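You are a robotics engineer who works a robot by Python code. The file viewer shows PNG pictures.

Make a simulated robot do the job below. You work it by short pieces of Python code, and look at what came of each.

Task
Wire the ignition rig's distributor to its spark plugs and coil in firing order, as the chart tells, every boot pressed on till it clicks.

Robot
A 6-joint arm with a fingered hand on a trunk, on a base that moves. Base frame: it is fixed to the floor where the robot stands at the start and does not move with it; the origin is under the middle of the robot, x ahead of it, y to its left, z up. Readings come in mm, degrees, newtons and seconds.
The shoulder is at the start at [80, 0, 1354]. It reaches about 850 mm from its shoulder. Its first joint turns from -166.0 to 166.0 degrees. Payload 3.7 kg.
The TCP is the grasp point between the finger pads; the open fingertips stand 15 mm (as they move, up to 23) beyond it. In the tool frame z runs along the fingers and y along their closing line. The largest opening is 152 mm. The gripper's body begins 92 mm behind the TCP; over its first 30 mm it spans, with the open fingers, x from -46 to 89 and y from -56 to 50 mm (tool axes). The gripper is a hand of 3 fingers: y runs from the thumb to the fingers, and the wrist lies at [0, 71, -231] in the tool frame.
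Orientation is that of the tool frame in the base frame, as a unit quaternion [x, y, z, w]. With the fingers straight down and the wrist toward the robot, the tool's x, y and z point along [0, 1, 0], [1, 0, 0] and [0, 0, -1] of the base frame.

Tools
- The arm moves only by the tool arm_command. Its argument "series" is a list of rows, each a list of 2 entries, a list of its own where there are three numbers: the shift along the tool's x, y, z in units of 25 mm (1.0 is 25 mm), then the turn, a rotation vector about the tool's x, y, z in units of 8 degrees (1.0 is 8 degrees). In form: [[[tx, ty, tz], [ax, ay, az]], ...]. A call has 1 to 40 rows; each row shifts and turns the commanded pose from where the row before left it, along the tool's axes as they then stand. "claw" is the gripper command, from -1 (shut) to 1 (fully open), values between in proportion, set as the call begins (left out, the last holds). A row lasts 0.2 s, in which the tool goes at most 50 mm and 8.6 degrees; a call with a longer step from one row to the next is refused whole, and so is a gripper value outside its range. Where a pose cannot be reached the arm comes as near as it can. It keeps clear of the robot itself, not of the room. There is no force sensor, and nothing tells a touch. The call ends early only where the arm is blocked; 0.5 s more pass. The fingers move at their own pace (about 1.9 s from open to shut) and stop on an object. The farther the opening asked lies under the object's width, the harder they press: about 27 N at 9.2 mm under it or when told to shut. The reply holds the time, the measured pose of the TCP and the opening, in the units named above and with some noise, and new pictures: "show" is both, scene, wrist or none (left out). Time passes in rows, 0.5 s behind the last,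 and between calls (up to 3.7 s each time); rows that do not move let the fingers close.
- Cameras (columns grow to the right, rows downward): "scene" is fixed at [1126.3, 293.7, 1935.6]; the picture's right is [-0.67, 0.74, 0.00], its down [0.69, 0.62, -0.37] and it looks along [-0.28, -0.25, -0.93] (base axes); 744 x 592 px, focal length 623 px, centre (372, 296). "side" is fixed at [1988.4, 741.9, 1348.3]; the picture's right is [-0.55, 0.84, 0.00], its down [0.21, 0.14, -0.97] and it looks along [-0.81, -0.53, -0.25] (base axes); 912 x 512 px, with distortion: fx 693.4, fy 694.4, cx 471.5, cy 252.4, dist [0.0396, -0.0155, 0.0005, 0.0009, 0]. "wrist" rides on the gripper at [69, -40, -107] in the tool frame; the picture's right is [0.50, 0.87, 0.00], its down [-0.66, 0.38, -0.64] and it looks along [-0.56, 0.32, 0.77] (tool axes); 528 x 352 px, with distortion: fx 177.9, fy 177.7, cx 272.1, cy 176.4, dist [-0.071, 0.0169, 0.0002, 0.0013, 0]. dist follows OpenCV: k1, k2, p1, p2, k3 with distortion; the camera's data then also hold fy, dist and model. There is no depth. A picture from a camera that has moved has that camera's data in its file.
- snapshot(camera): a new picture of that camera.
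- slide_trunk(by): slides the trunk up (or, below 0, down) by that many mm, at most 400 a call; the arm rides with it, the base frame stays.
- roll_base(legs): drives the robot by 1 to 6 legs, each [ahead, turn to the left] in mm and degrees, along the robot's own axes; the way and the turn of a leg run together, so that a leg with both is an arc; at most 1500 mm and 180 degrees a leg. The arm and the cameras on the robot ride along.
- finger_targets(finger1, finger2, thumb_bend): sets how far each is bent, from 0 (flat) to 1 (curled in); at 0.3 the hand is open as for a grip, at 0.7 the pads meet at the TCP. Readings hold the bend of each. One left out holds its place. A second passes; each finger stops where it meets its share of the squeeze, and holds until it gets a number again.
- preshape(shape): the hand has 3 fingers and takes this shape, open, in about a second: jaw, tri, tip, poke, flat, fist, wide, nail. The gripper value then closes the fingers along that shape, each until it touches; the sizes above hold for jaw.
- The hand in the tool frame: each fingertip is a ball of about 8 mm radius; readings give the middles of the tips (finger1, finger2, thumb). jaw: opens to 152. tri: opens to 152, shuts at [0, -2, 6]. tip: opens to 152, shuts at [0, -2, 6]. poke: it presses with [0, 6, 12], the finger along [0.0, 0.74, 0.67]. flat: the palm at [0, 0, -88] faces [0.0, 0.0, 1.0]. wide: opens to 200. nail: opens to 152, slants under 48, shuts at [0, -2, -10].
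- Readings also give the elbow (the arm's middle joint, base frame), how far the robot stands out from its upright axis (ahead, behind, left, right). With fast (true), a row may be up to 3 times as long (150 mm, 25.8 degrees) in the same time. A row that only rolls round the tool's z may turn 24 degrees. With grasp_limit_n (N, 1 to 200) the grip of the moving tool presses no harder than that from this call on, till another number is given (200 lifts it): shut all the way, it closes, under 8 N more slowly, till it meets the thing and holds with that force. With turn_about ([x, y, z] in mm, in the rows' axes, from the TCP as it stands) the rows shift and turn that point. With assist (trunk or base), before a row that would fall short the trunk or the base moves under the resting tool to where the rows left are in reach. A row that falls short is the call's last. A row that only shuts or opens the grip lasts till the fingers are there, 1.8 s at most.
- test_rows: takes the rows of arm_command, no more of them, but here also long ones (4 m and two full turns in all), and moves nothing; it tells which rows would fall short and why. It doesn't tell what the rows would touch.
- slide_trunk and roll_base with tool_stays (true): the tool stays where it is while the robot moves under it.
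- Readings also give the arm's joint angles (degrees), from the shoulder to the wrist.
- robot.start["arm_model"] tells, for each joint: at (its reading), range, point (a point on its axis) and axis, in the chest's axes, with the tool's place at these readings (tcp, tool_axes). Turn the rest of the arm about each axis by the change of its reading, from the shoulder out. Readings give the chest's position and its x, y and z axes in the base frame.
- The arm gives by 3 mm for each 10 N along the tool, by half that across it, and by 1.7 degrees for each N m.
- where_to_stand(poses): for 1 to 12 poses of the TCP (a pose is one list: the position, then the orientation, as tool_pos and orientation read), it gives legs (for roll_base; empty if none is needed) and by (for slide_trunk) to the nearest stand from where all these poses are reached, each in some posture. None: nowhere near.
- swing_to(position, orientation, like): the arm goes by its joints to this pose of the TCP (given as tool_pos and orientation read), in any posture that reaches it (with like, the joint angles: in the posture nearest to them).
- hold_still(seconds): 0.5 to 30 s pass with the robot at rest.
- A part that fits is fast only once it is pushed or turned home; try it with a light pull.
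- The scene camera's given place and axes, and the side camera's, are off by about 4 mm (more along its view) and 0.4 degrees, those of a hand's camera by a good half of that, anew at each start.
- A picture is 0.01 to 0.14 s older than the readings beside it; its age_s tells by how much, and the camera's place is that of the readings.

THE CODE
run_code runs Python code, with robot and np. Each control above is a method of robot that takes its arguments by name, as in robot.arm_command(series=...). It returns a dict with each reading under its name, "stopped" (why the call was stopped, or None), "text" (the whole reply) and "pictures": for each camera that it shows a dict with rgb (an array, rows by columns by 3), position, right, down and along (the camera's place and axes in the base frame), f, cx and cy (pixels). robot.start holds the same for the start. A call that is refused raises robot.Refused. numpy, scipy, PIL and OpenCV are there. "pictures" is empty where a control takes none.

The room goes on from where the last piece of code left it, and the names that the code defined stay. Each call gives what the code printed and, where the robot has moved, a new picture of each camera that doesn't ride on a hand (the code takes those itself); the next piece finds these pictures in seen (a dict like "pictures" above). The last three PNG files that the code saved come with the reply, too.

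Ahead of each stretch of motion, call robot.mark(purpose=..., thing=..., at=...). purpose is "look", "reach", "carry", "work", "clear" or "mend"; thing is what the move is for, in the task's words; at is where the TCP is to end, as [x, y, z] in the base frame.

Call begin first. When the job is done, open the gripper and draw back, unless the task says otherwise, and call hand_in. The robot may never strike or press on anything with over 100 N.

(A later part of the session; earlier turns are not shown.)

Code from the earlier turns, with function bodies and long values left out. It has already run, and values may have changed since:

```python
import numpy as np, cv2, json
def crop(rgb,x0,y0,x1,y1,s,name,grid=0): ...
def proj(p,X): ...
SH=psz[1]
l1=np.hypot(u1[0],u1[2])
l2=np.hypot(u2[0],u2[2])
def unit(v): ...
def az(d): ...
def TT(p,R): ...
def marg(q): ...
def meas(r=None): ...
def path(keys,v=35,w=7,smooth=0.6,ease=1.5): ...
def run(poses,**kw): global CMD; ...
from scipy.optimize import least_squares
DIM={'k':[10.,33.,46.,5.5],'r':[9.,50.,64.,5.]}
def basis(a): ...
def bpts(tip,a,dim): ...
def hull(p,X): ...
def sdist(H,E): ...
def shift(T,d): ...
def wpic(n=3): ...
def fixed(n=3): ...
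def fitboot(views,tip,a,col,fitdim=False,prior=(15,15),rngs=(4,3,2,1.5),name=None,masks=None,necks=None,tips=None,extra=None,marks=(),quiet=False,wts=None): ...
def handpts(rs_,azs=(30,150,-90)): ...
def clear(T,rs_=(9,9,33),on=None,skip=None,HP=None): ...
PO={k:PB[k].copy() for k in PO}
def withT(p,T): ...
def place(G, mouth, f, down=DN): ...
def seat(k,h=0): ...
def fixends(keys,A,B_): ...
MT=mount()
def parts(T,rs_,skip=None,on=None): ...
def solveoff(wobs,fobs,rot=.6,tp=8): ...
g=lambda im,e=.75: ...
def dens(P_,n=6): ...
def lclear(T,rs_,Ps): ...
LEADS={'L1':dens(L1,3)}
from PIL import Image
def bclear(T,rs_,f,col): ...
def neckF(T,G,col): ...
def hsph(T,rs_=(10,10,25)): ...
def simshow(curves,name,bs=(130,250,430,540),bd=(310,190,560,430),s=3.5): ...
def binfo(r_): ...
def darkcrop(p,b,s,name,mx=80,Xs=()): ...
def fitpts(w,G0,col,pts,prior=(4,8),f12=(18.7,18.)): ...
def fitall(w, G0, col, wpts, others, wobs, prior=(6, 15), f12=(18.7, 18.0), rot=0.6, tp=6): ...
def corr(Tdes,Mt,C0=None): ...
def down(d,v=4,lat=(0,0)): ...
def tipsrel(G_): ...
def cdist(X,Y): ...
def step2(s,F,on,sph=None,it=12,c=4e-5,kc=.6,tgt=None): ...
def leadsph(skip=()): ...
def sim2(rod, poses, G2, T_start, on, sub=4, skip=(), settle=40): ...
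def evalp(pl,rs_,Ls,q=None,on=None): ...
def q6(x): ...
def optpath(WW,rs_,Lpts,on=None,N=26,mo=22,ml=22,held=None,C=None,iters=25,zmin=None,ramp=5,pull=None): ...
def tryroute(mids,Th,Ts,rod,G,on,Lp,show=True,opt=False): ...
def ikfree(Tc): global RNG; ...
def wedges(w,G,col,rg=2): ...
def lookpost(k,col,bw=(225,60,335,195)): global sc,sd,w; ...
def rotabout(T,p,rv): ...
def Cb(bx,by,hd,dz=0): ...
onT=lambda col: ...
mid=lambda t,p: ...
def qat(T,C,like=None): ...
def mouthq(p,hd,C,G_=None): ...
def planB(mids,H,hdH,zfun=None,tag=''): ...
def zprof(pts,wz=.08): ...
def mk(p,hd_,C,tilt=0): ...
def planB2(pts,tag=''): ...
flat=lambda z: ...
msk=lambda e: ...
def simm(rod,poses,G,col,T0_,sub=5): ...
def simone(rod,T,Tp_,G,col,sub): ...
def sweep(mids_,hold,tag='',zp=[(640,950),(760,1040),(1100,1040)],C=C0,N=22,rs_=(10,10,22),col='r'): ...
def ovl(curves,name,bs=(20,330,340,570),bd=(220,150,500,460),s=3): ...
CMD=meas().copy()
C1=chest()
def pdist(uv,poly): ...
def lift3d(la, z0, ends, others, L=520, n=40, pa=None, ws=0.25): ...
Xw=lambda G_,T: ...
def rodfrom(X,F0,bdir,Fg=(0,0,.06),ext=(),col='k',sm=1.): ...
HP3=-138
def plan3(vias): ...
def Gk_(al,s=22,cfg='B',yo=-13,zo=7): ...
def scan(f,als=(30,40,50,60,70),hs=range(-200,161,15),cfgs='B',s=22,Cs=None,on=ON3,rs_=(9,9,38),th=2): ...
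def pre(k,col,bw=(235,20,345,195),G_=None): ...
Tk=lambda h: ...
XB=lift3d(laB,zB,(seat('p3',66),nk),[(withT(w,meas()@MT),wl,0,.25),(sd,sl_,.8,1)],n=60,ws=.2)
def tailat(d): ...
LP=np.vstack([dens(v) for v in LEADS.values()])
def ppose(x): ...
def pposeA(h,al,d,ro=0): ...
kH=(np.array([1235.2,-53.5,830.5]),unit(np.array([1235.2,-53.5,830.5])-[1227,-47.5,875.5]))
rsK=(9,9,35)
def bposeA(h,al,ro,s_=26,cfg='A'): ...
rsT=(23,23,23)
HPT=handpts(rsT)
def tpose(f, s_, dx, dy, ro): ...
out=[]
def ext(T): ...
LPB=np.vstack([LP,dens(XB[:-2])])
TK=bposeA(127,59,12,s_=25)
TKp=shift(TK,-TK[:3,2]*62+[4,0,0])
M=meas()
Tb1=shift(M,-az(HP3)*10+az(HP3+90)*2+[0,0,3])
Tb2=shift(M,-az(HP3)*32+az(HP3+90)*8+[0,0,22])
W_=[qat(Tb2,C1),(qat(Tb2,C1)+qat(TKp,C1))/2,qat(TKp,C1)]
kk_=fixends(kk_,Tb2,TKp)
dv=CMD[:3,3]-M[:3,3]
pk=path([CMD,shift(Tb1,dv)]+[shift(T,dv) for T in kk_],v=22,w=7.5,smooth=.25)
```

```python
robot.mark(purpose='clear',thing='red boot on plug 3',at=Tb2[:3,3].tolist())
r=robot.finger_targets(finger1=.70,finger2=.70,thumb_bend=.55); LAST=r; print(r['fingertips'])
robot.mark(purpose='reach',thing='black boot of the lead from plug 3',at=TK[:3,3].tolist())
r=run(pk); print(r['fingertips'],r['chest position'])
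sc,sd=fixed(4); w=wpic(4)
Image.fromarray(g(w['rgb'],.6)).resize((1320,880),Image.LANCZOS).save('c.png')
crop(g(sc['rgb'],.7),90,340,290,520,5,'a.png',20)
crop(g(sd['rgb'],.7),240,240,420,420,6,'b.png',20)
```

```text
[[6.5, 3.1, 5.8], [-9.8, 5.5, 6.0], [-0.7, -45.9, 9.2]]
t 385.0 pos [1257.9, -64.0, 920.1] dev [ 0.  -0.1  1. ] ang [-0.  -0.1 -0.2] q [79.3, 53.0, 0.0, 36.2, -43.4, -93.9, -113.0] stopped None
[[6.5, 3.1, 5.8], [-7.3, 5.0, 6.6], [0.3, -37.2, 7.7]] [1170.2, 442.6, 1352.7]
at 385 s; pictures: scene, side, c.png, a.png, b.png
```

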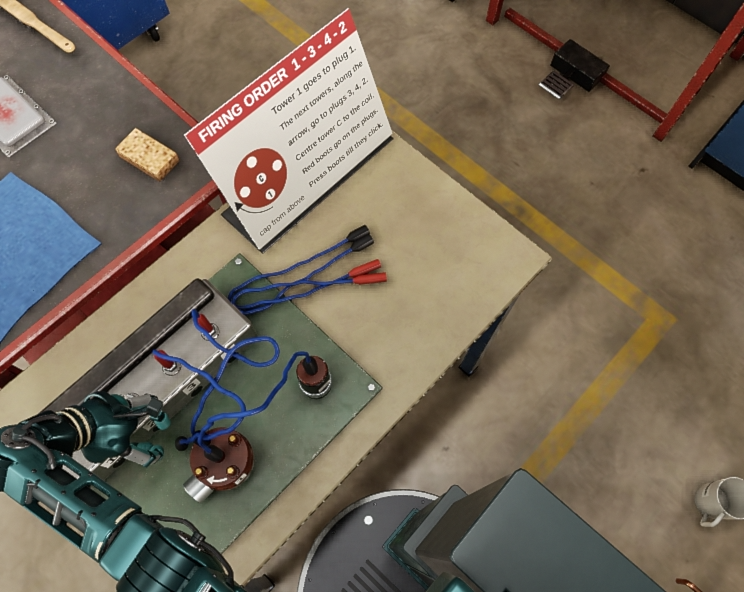

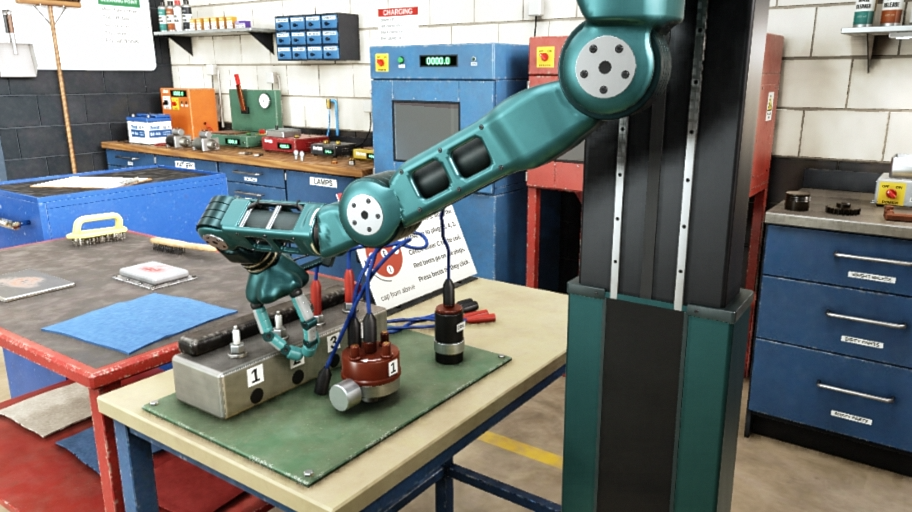

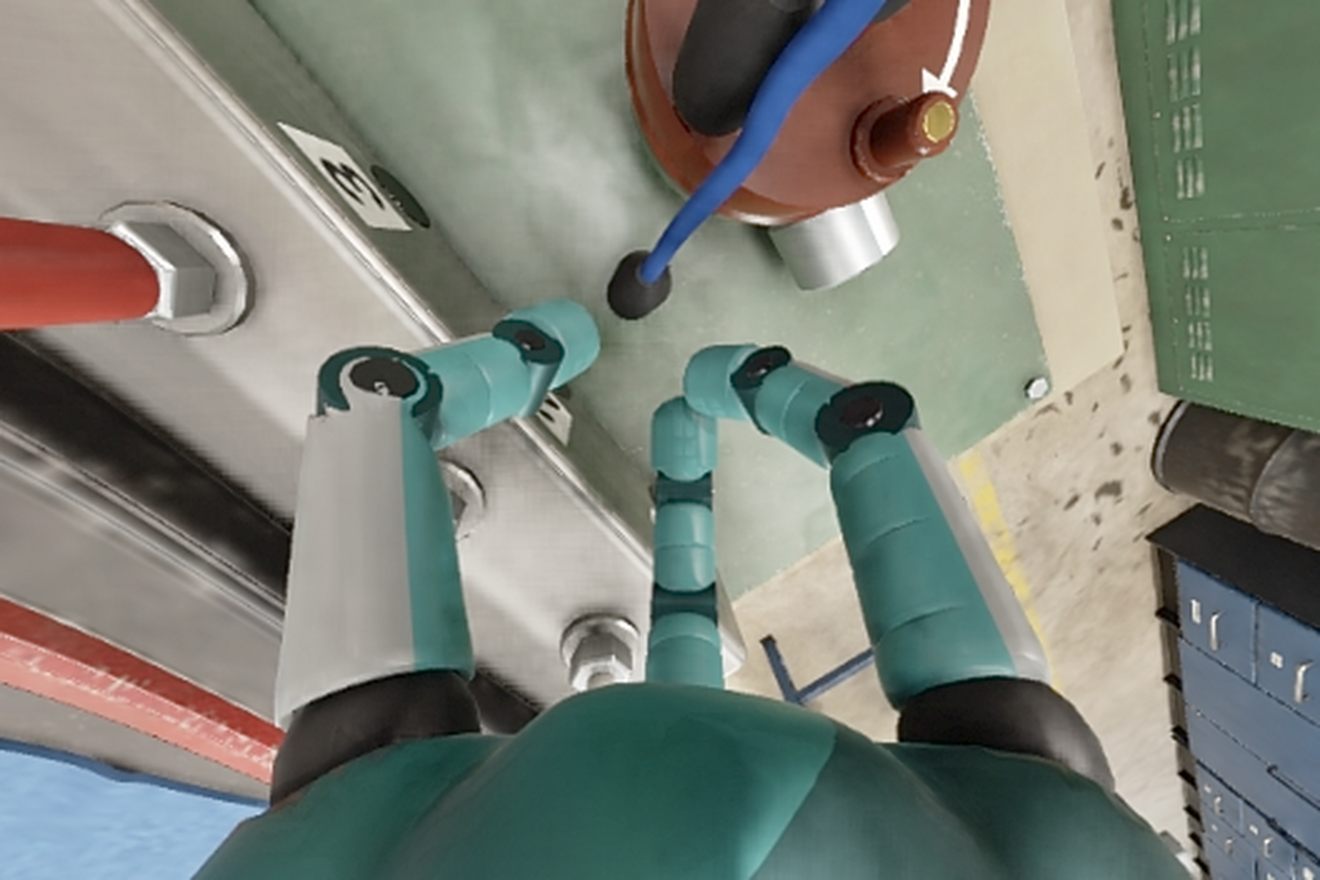

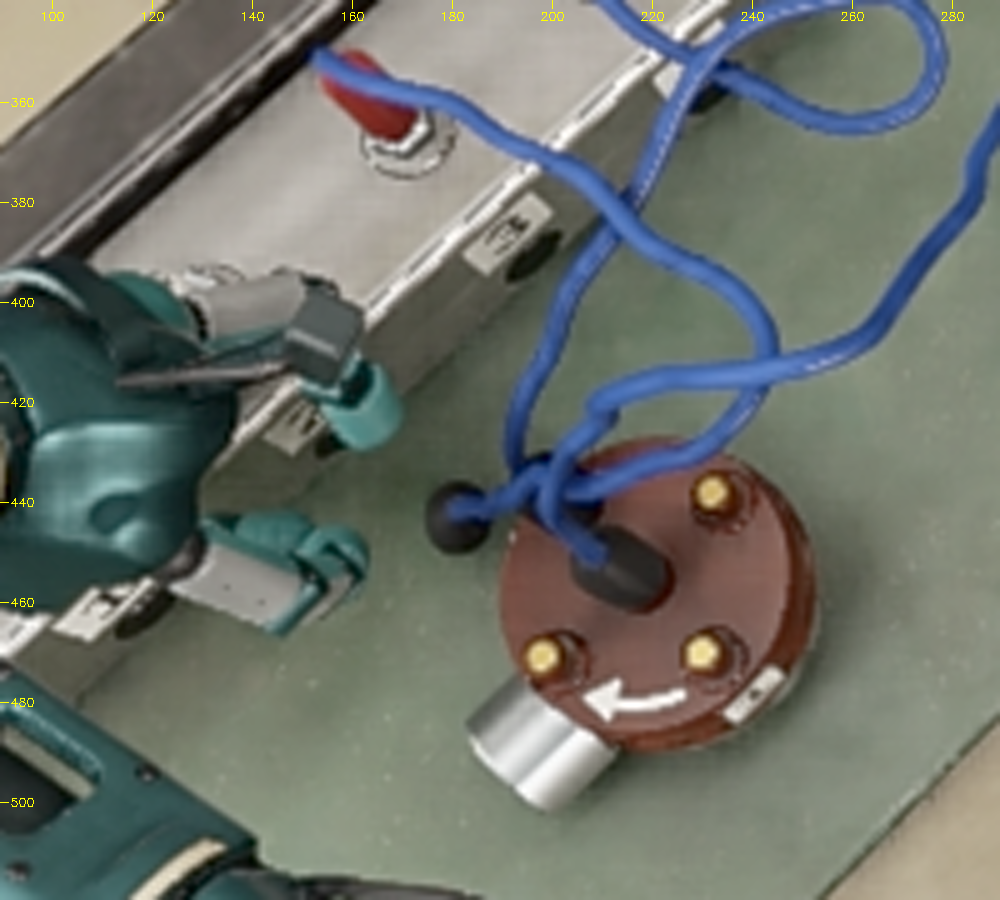

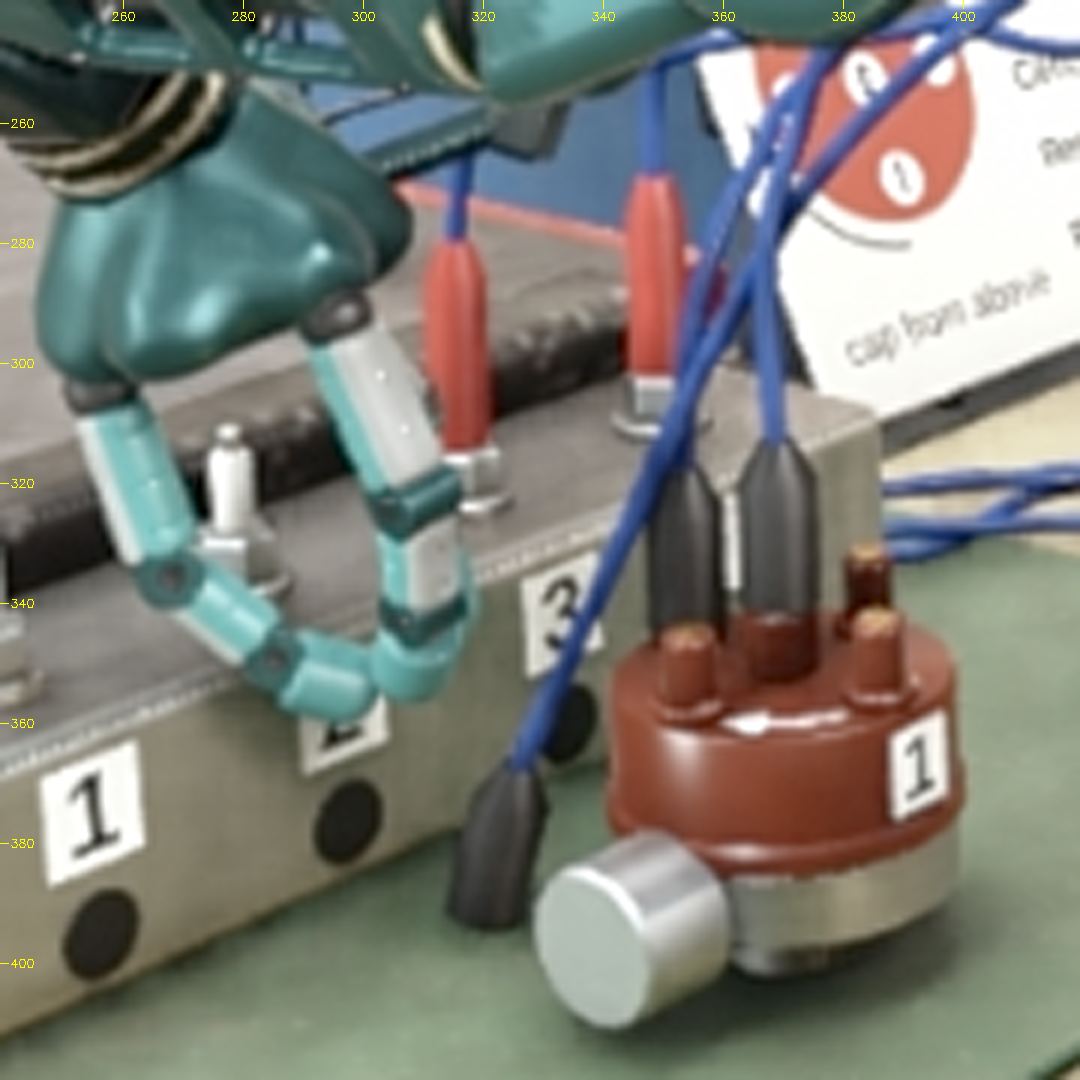

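```python
M=meas()
crop(g(w['rgb'],.6),225,15,395,145,8,'a.png',10)
kH2=fitboot([sc,sd],kH[0],kH[1],'k',necks={0:(180.5,441),1:(326,368)},name='b.png')
vw=withT(w,M@MT); print('T2',proj(vw,PO['T2']),'neck',proj(vw,kH2[0]-kH2[1]*46),'mouth',proj(vw,kH2[0]),'p3seat',proj(vw,seat('p3',2)),'T3seat',proj(vw,seat('T3')))
kw2=fitboot([vw,sd],kH2[0],kH2[1],'k',name='c.png')
```

```text
tip [1233.4  -56.3  831.8] az 302.6 el -76.1 a [ 12.9 -20.2 -97.1] [(25, 0.22), (65, 0.21)]
T2 [377.1  53.2] neck [261.9 112.4] mouth [254.2 119.5] p3seat [ 53.1 113. ] T3seat [288.7  39.2]
tip [1230.6  -57.2  831. ] az 305.4 el -76.1 a [ 13.9 -19.6 -97.1] [(74, 0.19), (62, 0.71)]
at 385 s; pictures: a.png, b.png, c.png
```

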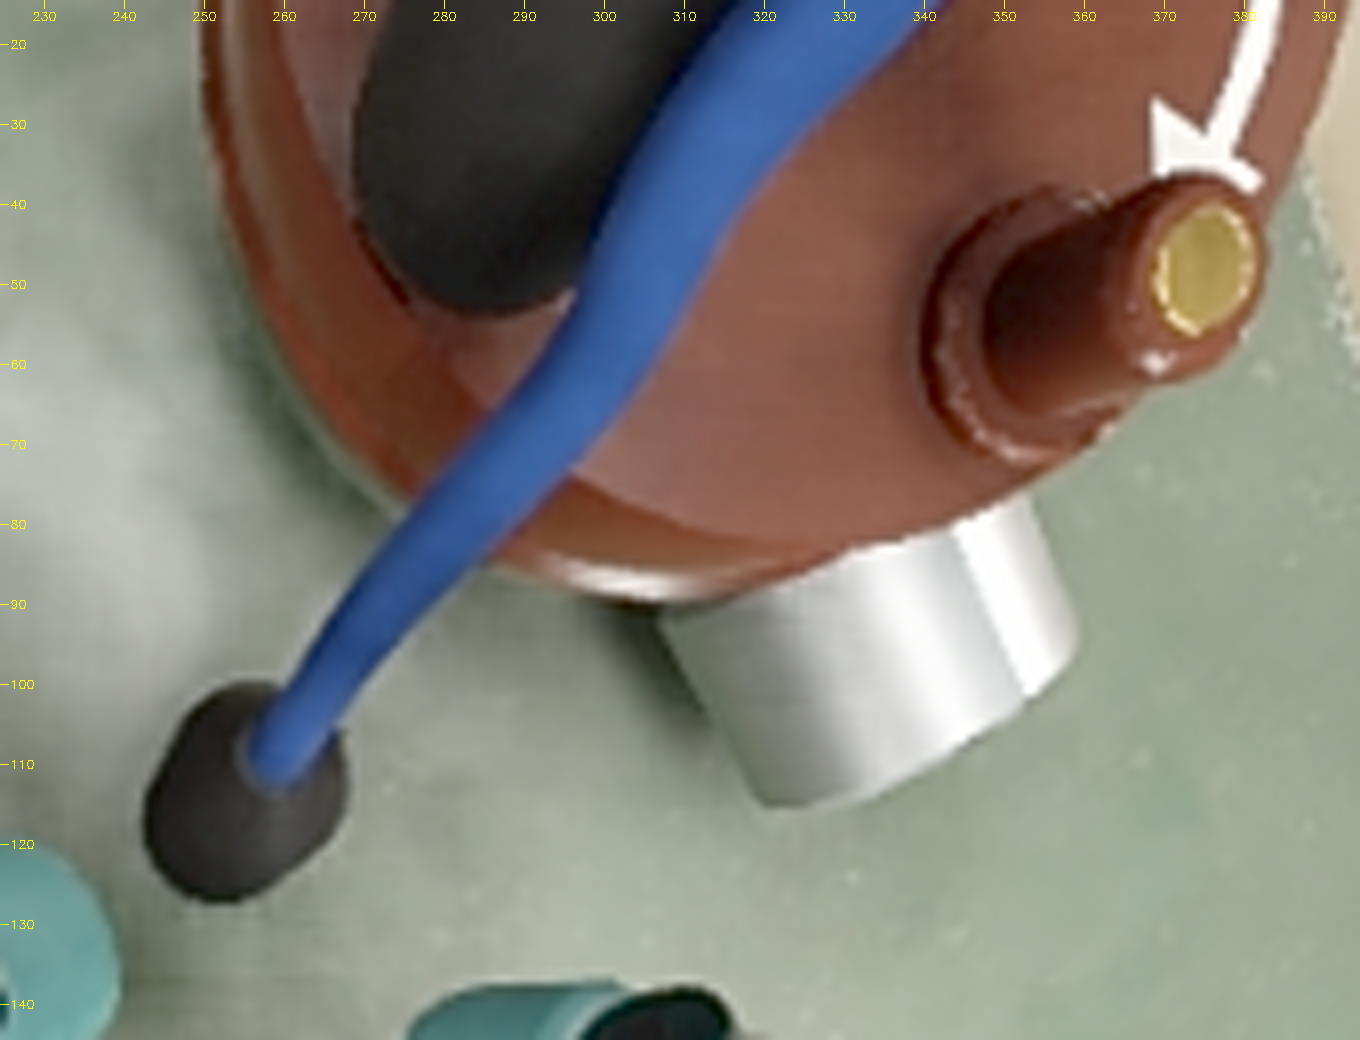

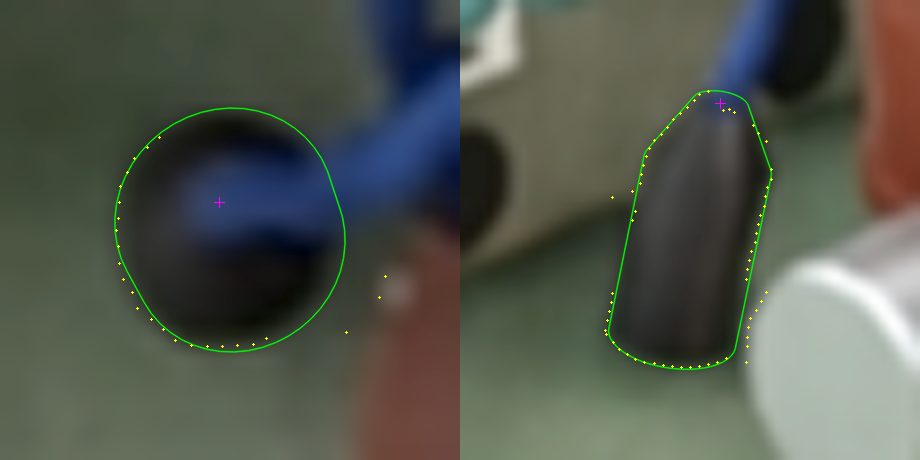

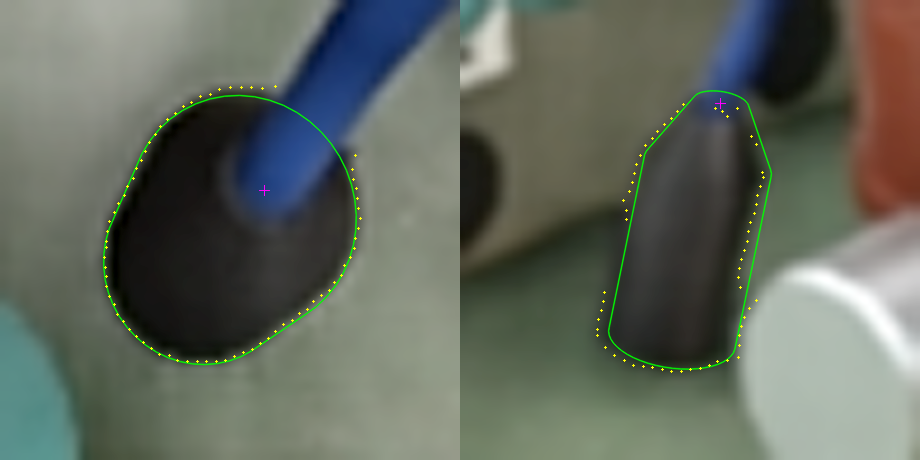

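```python
kH=(np.array([1233.6,-55.8,831.]),unit([13.6,-19.6,-97.1]))
Mt=solveoff([(PO['T2'],(375,48.2)),(kH[0]-kH[1]*46,(259.3,109.5)),(kH[0],(251.8,116.8))],[])
rsK=(8.5,8.5,37.2); res=[]
for al in (56,58,60,62):
  for h in range(115,142,2):
    for ro in (4,8,12,16):
        T=bposeA(h,al,ro,s_=25); q_=qat(T,C1)
        if q_ is None or q_[3]<26: continue
        pr_=parts(T,rsK); c=min(min(v[0] for k,v in pr_.items() if k!='cam'),clear(shift(T,-T[:3,2]*15),rsK)[0]+1,pr_['cam'][0]+2); res.append((round(c,1),h,al,ro,pr_,q_.round().tolist()))
res.sort(key=lambda x:-x[0]+.15*x[2]+.08*x[3])
for o in res[:6]: print(o)
```

```text
offset [ 3.2  0.5 -0.5  0.1 -0.3 -0. ] res [ 0.   0.1 -0.5 -0.4  0.6  0.5]
(7.9, 117, 58, 4, {'f1': (12.0, 'cap'), 'f2': (9.3, 'block'), 'th': (8.8, 'block'), 'palm': (22.6, 'p2'), 'wrist': (59.2, 'p1'), 'cam': (5.9, 'T3')}, [81.0, 51.0, 0.0, 29.0, -43.0, -87.0, -106.0])
(7.7, 119, 58, 4, {'f1': (10.7, 'cap'), 'f2': (11.4, 'block'), 'th': (7.7, 'block'), 'palm': (24.6, 'p2'), 'wrist': (60.5, 'p1'), 'cam': (6.5, 'T3')}, [81.0, 48.0, 0.0, 33.0, -43.0, -87.0, -108.0])
(7.5, 129, 56, 12, {'f1': (11.2, 'can'), 'f2': (14.4, 'block'), 'th': (7.5, 'block'), 'palm': (26.9, 'block'), 'wrist': (58.4, 'p1'), 'cam': (5.5, 'T3')}, [78.0, 47.0, 0.0, 33.0, -49.0, -87.0, -107.0])
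(6.8, 121, 58, 4, {'f1': (9.4, 'cap'), 'f2': (13.6, 'block'), 'th': (6.8, 'block'), 'palm': (26.5, 'p2'), 'wrist': (62.0, 'p1'), 'cam': (7.2, 'T3')}, [80.0, 47.0, 0.0, 37.0, -44.0, -87.0, -110.0])
(7.1, 127, 56, 12, {'f1': (11.9, 'can'), 'f2': (12.2, 'block'), 'th': (8.3, 'block'), 'palm': (26.2, 'block'), 'wrist': (56.1, 'p1'), 'cam': (5.1, 'T3')}, [78.0, 50.0, 0.0, 28.0, -48.0, -87.0, -104.0])
(6.8, 131, 56, 12, {'f1': (10.5, 'can'), 'f2': (16.7, 'block'), 'th': (6.8, 'block'), 'palm': (27.9, 'block'), 'wrist': (60.8, 'p1'), 'cam': (5.9, 'T3')}, [78.0, 45.0, 0.0, 37.0, -49.0, -87.0, -109.0])
at 385 s; pictures: none, as the robot has not moved
```

```python
TK=place(Gk_(57,25,'A',yo=-15.3,zo=6),kH[0],121,kH[1]); TK=rotabout(TK,kH[0]-kH[1]*25,TK[:3,2]*6); print(parts(TK,rsK),qat(TK,C1).round(),bclear(TK,rsK,kH,'k'))
Tv=shift(TK,-TK[:3,2]*14-kH[1]*12); print(parts(Tv,rsK),bclear(Tv,rsK,kH,'k'))
pl_=path([Mt,Tv,TK],v=11,w=4,smooth=.25,ease=1.3); print([(clear(T,rsK)[0],min(bclear(T,rsK,kH,'k')),round(lclear(T,rsK,LPB))) for T in pl_])
r=run([corr(T,Mt) for T in pl_]); print(r['fingertips'],r['chest position'])
sc,sd=fixed(4); w=wpic(4)
crop(g(w['rgb'],.55),170,40,400,240,6,'c.png',20)
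crop(g(sc['rgb'],.7),120,380,260,500,7,'a.png',20)
crop(g(sd['rgb'],.7),260,280,400,420,7,'b.png',20)
```

```text
{'f1': (12.4, 'cap'), 'f2': (11.5, 'block'), 'th': (7.9, 'block'), 'palm': (25.7, 'p2'), 'wrist': (58.0, 'p1'), 'cam': (6.3, 'T3')} [  80.   50.    0.   30.  -44.  -87. -106.] [1.5, 1.1, 2.7]
{'f1': (14.4, 'cap'), 'f2': (15.1, 'block'), 'th': (15.4, 'block'), 'palm': (32.6, 'p2'), 'wrist': (78.9, 'p1'), 'cam': (22.2, 'T3')} [8.5, 10.1, 10.0]
[(19.2, 33.9, 33), (17.9, 26.0, 25), (15.7, 18.6, 18), (14.1, 12.7, 11), (14.4, 7.9, 6), (9.9, 2.9, 4), (7.7, 1.3, 4), (6.3, 1.1, 3)]
t 387.0 pos [1241.2, -47.5, 859.3] dev [-0.5 -1.  -0.8] ang [-0.3  0.1 -0. ] q [80.0, 50.4, 0.0, 28.0, -45.0, -85.5, -105.7] stopped None
[[6.5, 3.1, 5.8], [-7.3, 5.0, 6.6], [0.3, -37.2, 7.7]] [1170.4, 443.6, 1353.2]
at 387 s; pictures: scene, side, c.png, a.png, b.png
```

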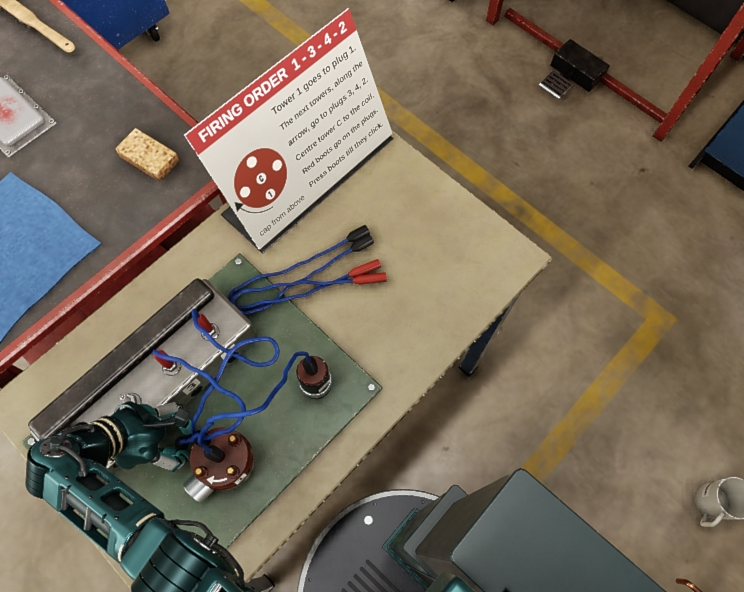

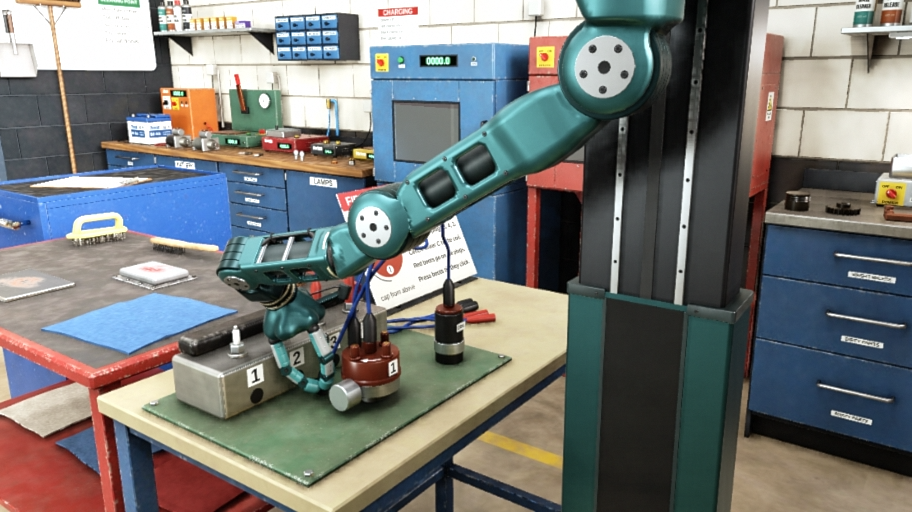

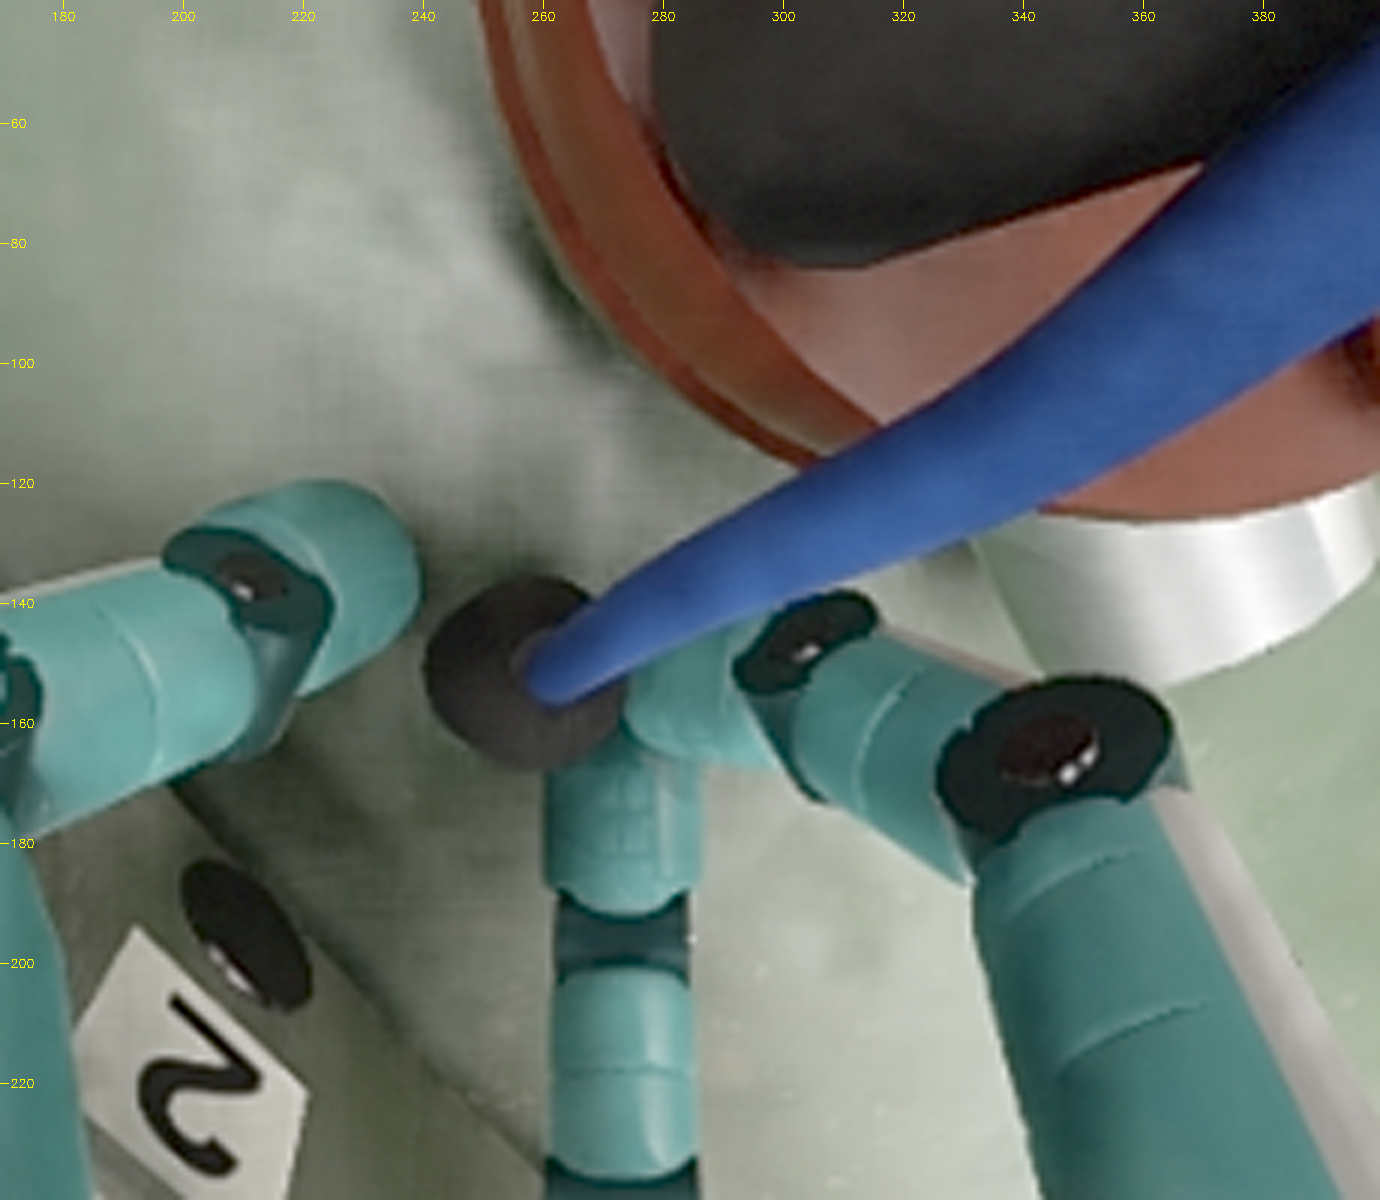

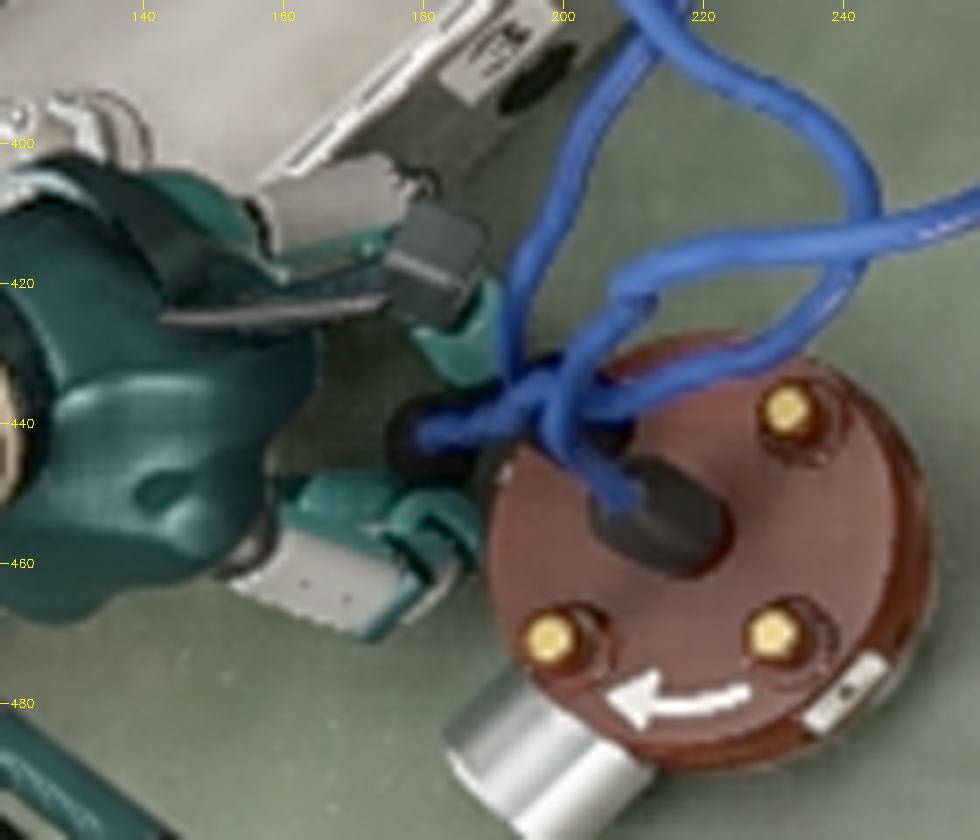

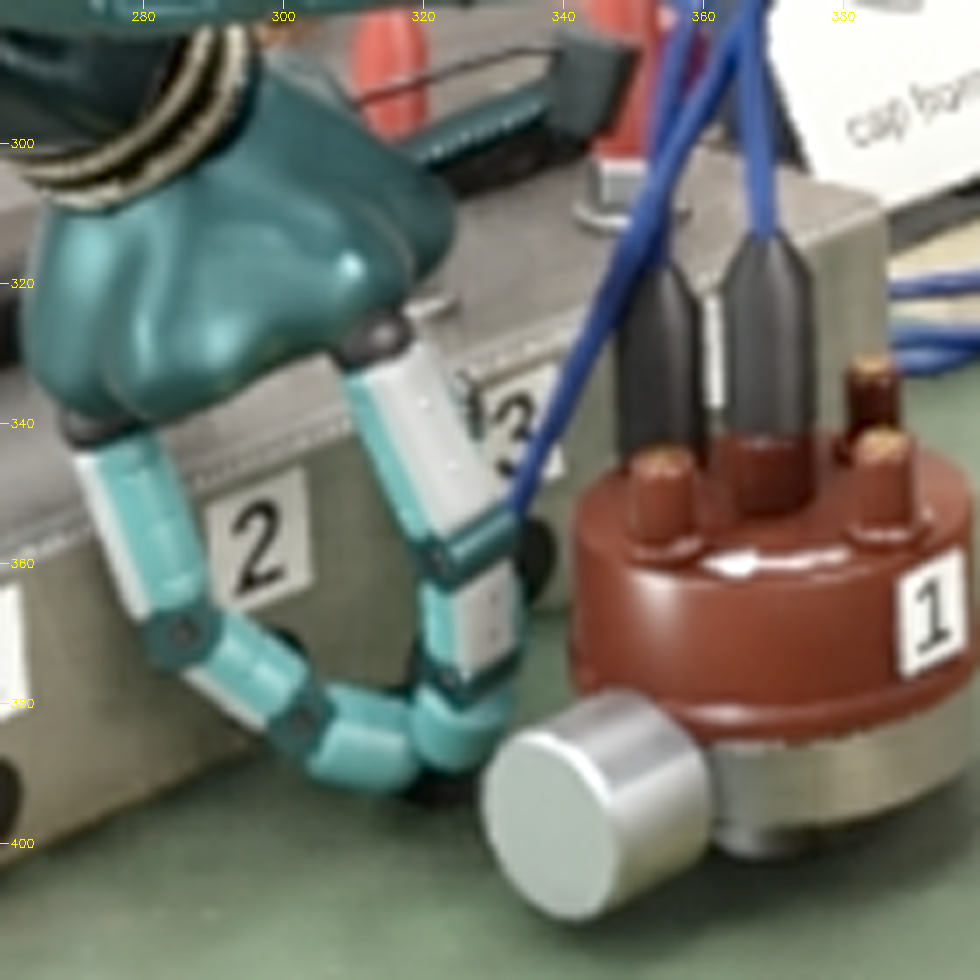

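```python
M=meas(); ft=np.array(LAST['fingertips']); Tt=TT(M[:3,3]+[3.2,.5,-.5],M[:3,:3])
print([proj(sd,Tt[:3,:3]@f_+Tt[:3,3]).round(1) for f_ in ft],[proj(sc,Tt[:3,:3]@f_+Tt[:3,3]).round(1) for f_ in ft])
G=(Tt[:3,:3].T@(kH[0]-Tt[:3,3]),Tt[:3,:3].T@kH[1]); tipsrel(G); vw=withT(w,Tt@MT); print(proj(vw,kH[0]-kH[1]*46),proj(vw,kH[0]-kH[1]*34))
r=robot.finger_targets(thumb_bend=.75); LAST=r; print(r['fingertips'],r['tool_pos'])
sc,sd=fixed(4); w=wpic(4)
crop(g(w['rgb'],.55),190,80,370,220,8,'c.png',10)
crop(g(sc['rgb'],.6),150,405,220,475,12,'a.png',10)
crop(g(sd['rgb'],.6),290,340,360,410,12,'b.png',10)
```

```text
[array([323.1, 383.7]), array([315.4, 386.7]), array([328.3, 374.6])] [array([180.6, 454. ]), array([174.1, 453.2]), array([187.5, 430.3])]
G [-12.3 -12.7  25.6] [-53.9   6.7  83.9] s [25.7 17.4 23.4] h [ 3.3 -8.   3.3] lat [-18.  -18.2  22.8]
[263.2 153. ] [260.4 152.5]
[[8.1, 5.2, 7.4], [-10.2, 5.9, 7.2], [0.0, -24.9, 10.5]] [1240.7, -48.8, 861.6]
at 388 s; pictures: scene, side, c.png, a.png, b.png
```

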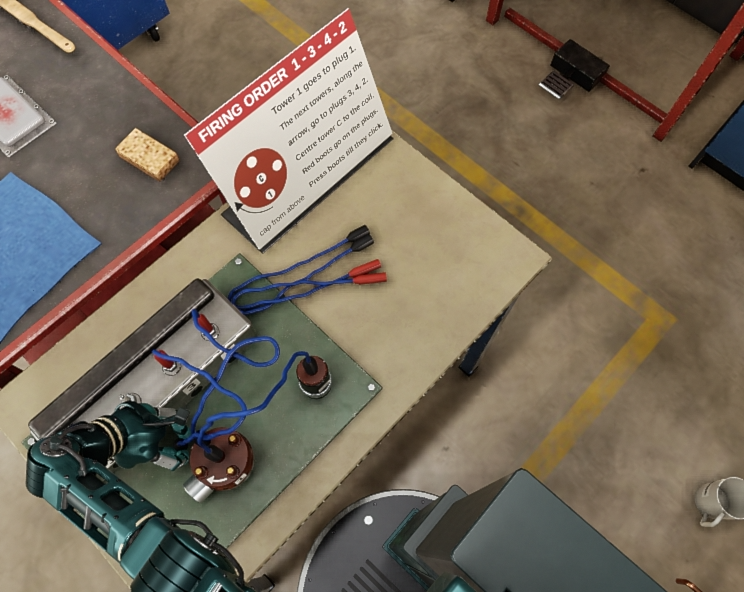

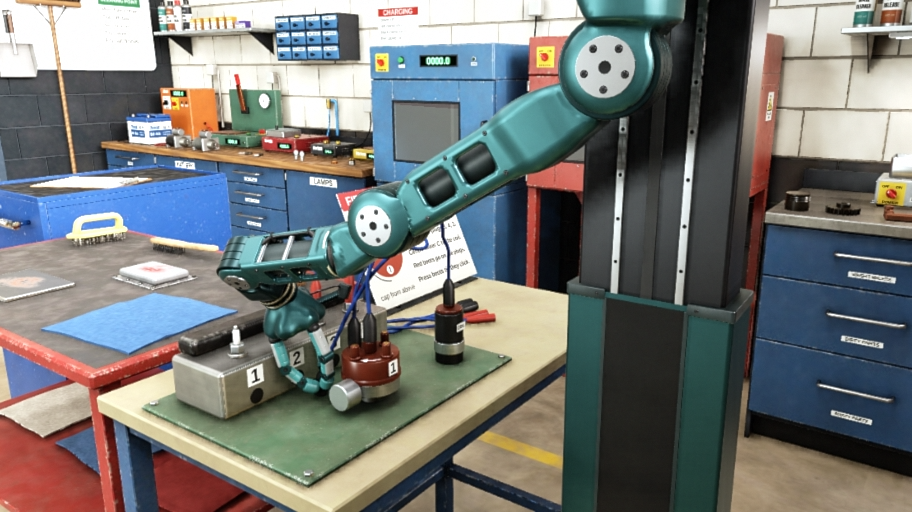

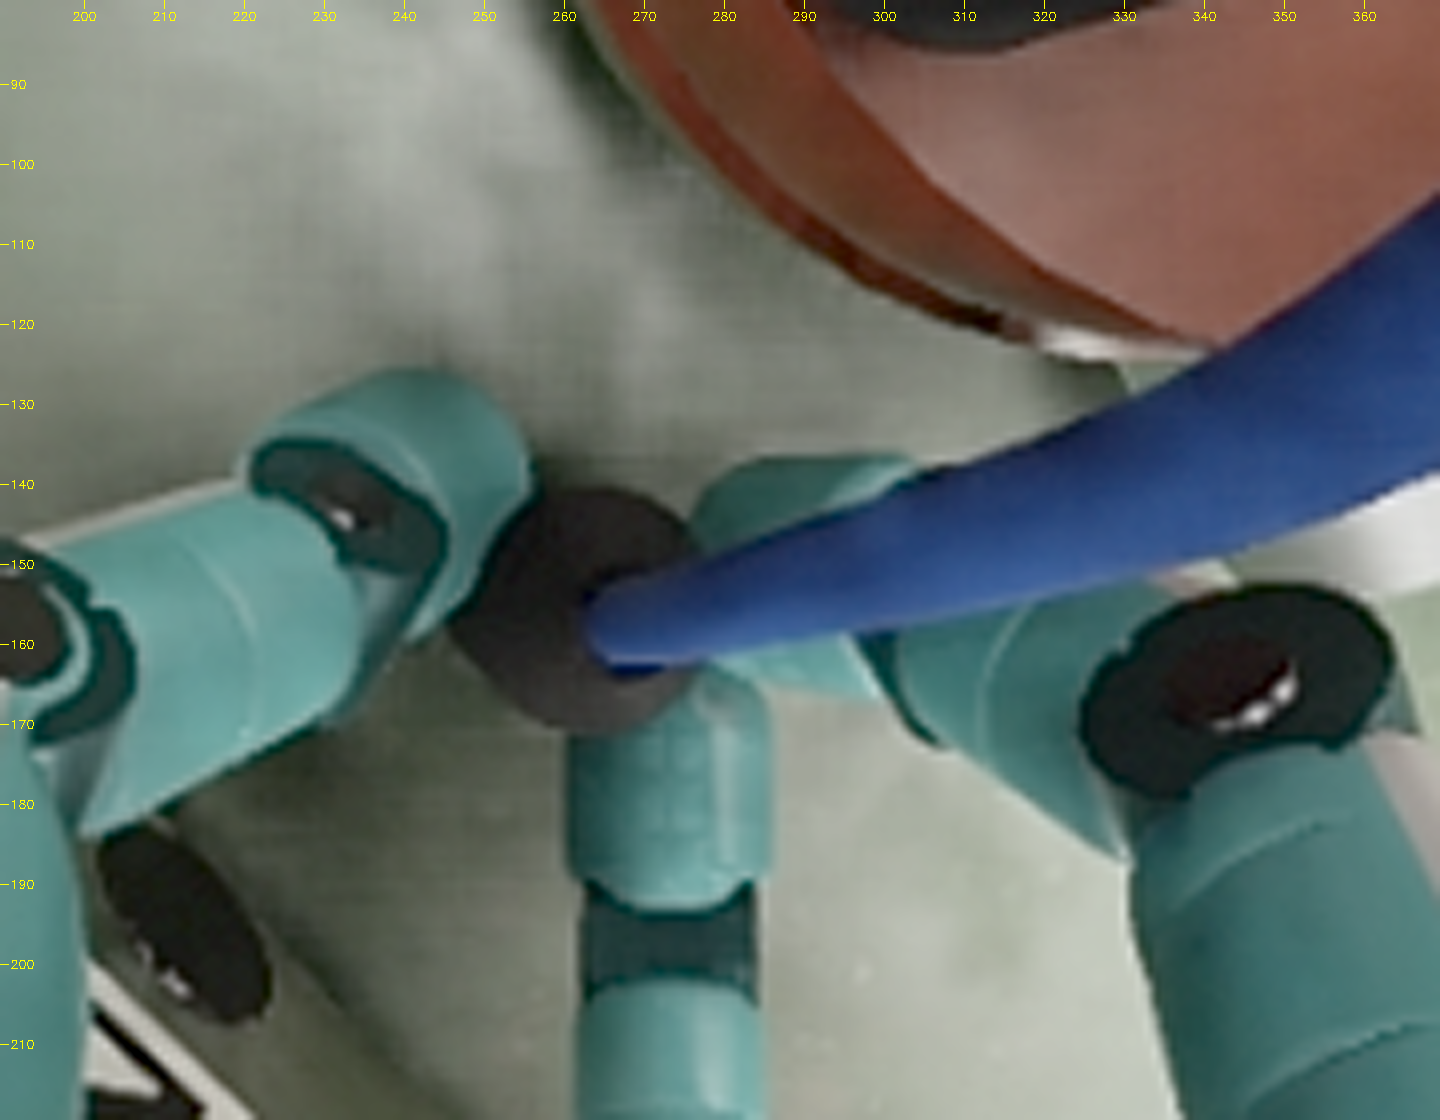

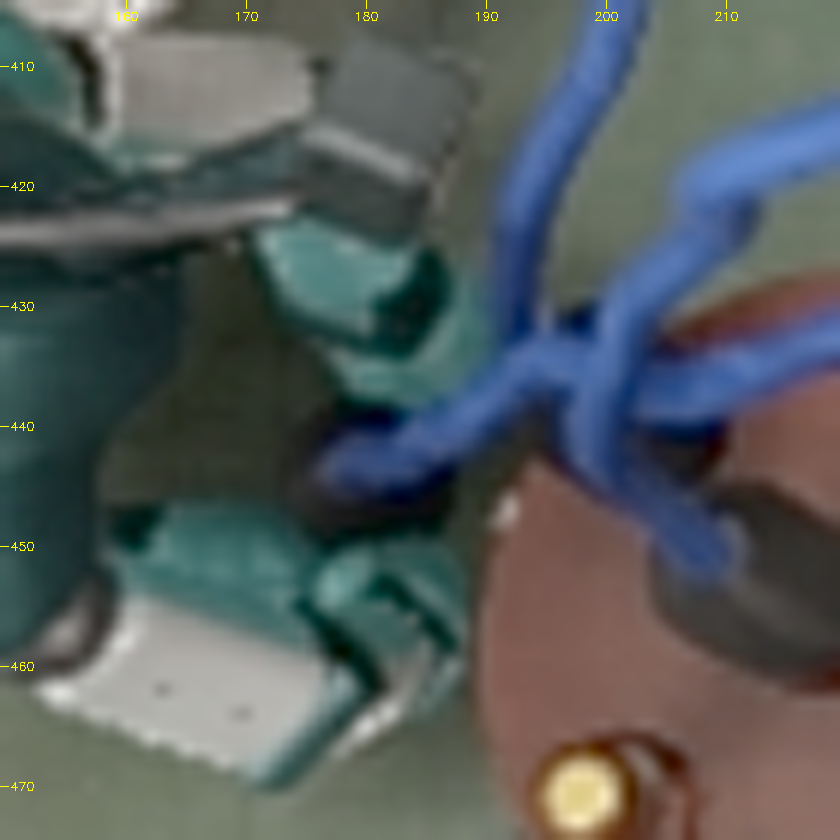

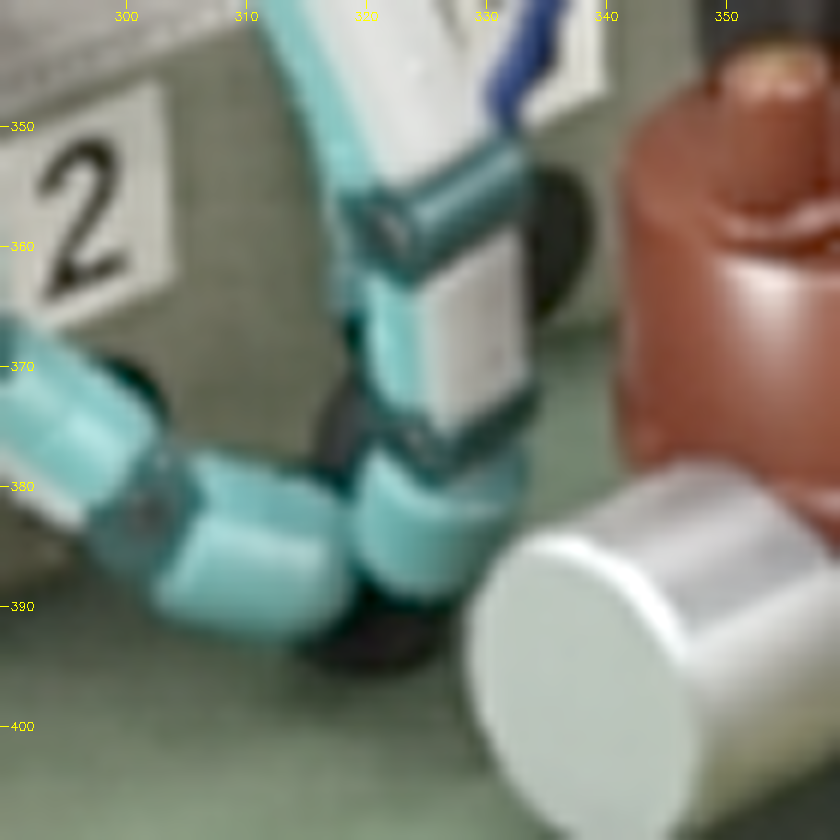

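```python
M=meas(); Tt=TT(M[:3,3]+[3.2,.5,-.5],M[:3,:3]); vw=withT(w,Tt@MT)
# boot from: wrist outline, neck in wrist and scene, mouth in side
def fitk(G0,obs,outl,f12=(18.5,18.5),T=None,zm=None):
    T=Tt if T is None else T; tip,a=G0; u,v=basis(a); ft=np.array(LAST['fingertips'])
    def un(x): aa=unit(a+np.radians(x[3])*u+np.radians(x[4])*v); return tip-a*23+x[:3]+aa*23,aa
    def f(x):
        t,aa=un(x); d=ft-t; rad=np.linalg.norm(d-np.outer(d@aa,aa),axis=1); Xw_=bpts(t,aa,DIM['k'])@T[:3,:3].T+T[:3,3]
        o=[x[:3]/4,x[3:]/8,(rad[:2]-f12)/1.]+[(proj(p,T[:3,:3]@(t-aa*s_)+T[:3,3])-uv)/sg for p,s_,uv,sg in obs]+[sdist(hull(p,Xw_),np.array(pts_,float))/sg for p,pts_,sg in outl]
        return np.concatenate(o)
    s=least_squares(f,np.zeros(5),loss='soft_l1',f_scale=2); G_=un(s.x); print('cost',round(s.cost,1),'world',T[:3,:3]@G_[0]+T[:3,3],T[:3,:3]@G_[1]*100,'tilt',np.degrees(np.arcsin(G_[1][2])).round(1)); tipsrel(G_); return G_
G=fitk(G,[(vw,46,(267,158),1),(sc,46,(178.3,443.3),1)],[(vw,[(264,140.3),(270,141.5),(275,145),(248.5,157),(251,164),(257,169.3),(264,171),(270,170),(275,167)],.5),(sd,[(320,395.7),(324,395),(317,395),(316,377)],.7)])
for h in range(130,171,5):
    T=place(G,seat('T2',-5),h); q_=qat(T,C1); T_=place(G,seat('T2',40),h); q2=qat(T_,C1); print(h,parts(T,(10,10,25),skip='T2'),round(lclear(T,(10,10,25),LP)),None if q_ is None else q_.round(),None if q2 is None else round(marg(q2)))
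```

```text
cost 9.0 world [1236.5  -54.2  831.6] [ 12.  -12.7 -98.5] tilt 61.0
G [-11.7  -8.3  27.4] [-47.8   8.4  87.5] s [25.8 17.2 21.8] h [  5.3 -10.7   4.4] lat [-16.7 -14.2  14.3]
130 {'f1': (17.2, 'cap'), 'f2': (9.3, 'cap'), 'th': (2.6, 'T3'), 'palm': (54.8, 'T3'), 'wrist': (140.9, 'C'), 'cam': (58.8, 'C')} 3 [  75.   34.    0.   73.  -55. -110. -134.] 1
135 {'f1': (17.2, 'cap'), 'f2': (9.3, 'cap'), 'th': (4.5, 'T3'), 'palm': (57.7, 'T3'), 'wrist': (141.6, 'C'), 'cam': (59.0, 'C')} 6 [  74.   32.    0.   77.  -55. -107. -138.] 3
140 {'f1': (17.2, 'cap'), 'f2': (9.2, 'cap'), 'th': (5.9, 'T3'), 'palm': (60.5, 'T3'), 'wrist': (142.0, 'C'), 'cam': (59.2, 'C')} 9 [  73.   30.    0.   81.  -55. -105. -142.] 5
145 {'f1': (17.2, 'cap'), 'f2': (9.2, 'cap'), 'th': (7.4, 'T3'), 'palm': (63.3, 'T3'), 'wrist': (142.4, 'C'), 'cam': (59.5, 'C')} 13 [  73.   28.    0.   85.  -54. -103. -146.] 7
150 {'f1': (17.2, 'cap'), 'f2': (9.1, 'cap'), 'th': (9.2, 'T3'), 'palm': (66.0, 'T3'), 'wrist': (142.5, 'C'), 'cam': (59.8, 'C')} 15 [  72.   26.    0.   88.  -53. -100. -150.] 10
155 {'f1': (17.2, 'cap'), 'f2': (9.0, 'cap'), 'th': (10.7, 'C'), 'palm': (68.7, 'T3'), 'wrist': (142.5, 'C'), 'cam': (60.2, 'C')} 16 [  72.   24.    0.   92.  -52.  -98. -153.] 12
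160 {'f1': (17.2, 'cap'), 'f2': (9.0, 'cap'), 'th': (11.9, 'C'), 'palm': (70.2, 'C'), 'wrist': (142.3, 'C'), 'cam': (60.7, 'C')} 18 [  71.   22.    0.   95.  -50.  -95. -157.] 8
165 {'f1': (17.2, 'cap'), 'f2': (8.9, 'cap'), 'th': (13.2, 'C'), 'palm': (69.6, 'C'), 'wrist': (141.9, 'C'), 'cam': (61.2, 'C')} 19 [  71.   19.    0.   98.  -48.  -93. -161.] 5
170 {'f1': (17.2, 'cap'), 'f2': (8.9, 'cap'), 'th': (14.5, 'C'), 'palm': (68.8, 'C'), 'wrist': (141.4, 'C'), 'cam': (61.7, 'C')} 21 [  71.   17.    0.  102.  -46.  -91. -165.] 1
at 388 s; pictures: none, as the robot has not moved
```

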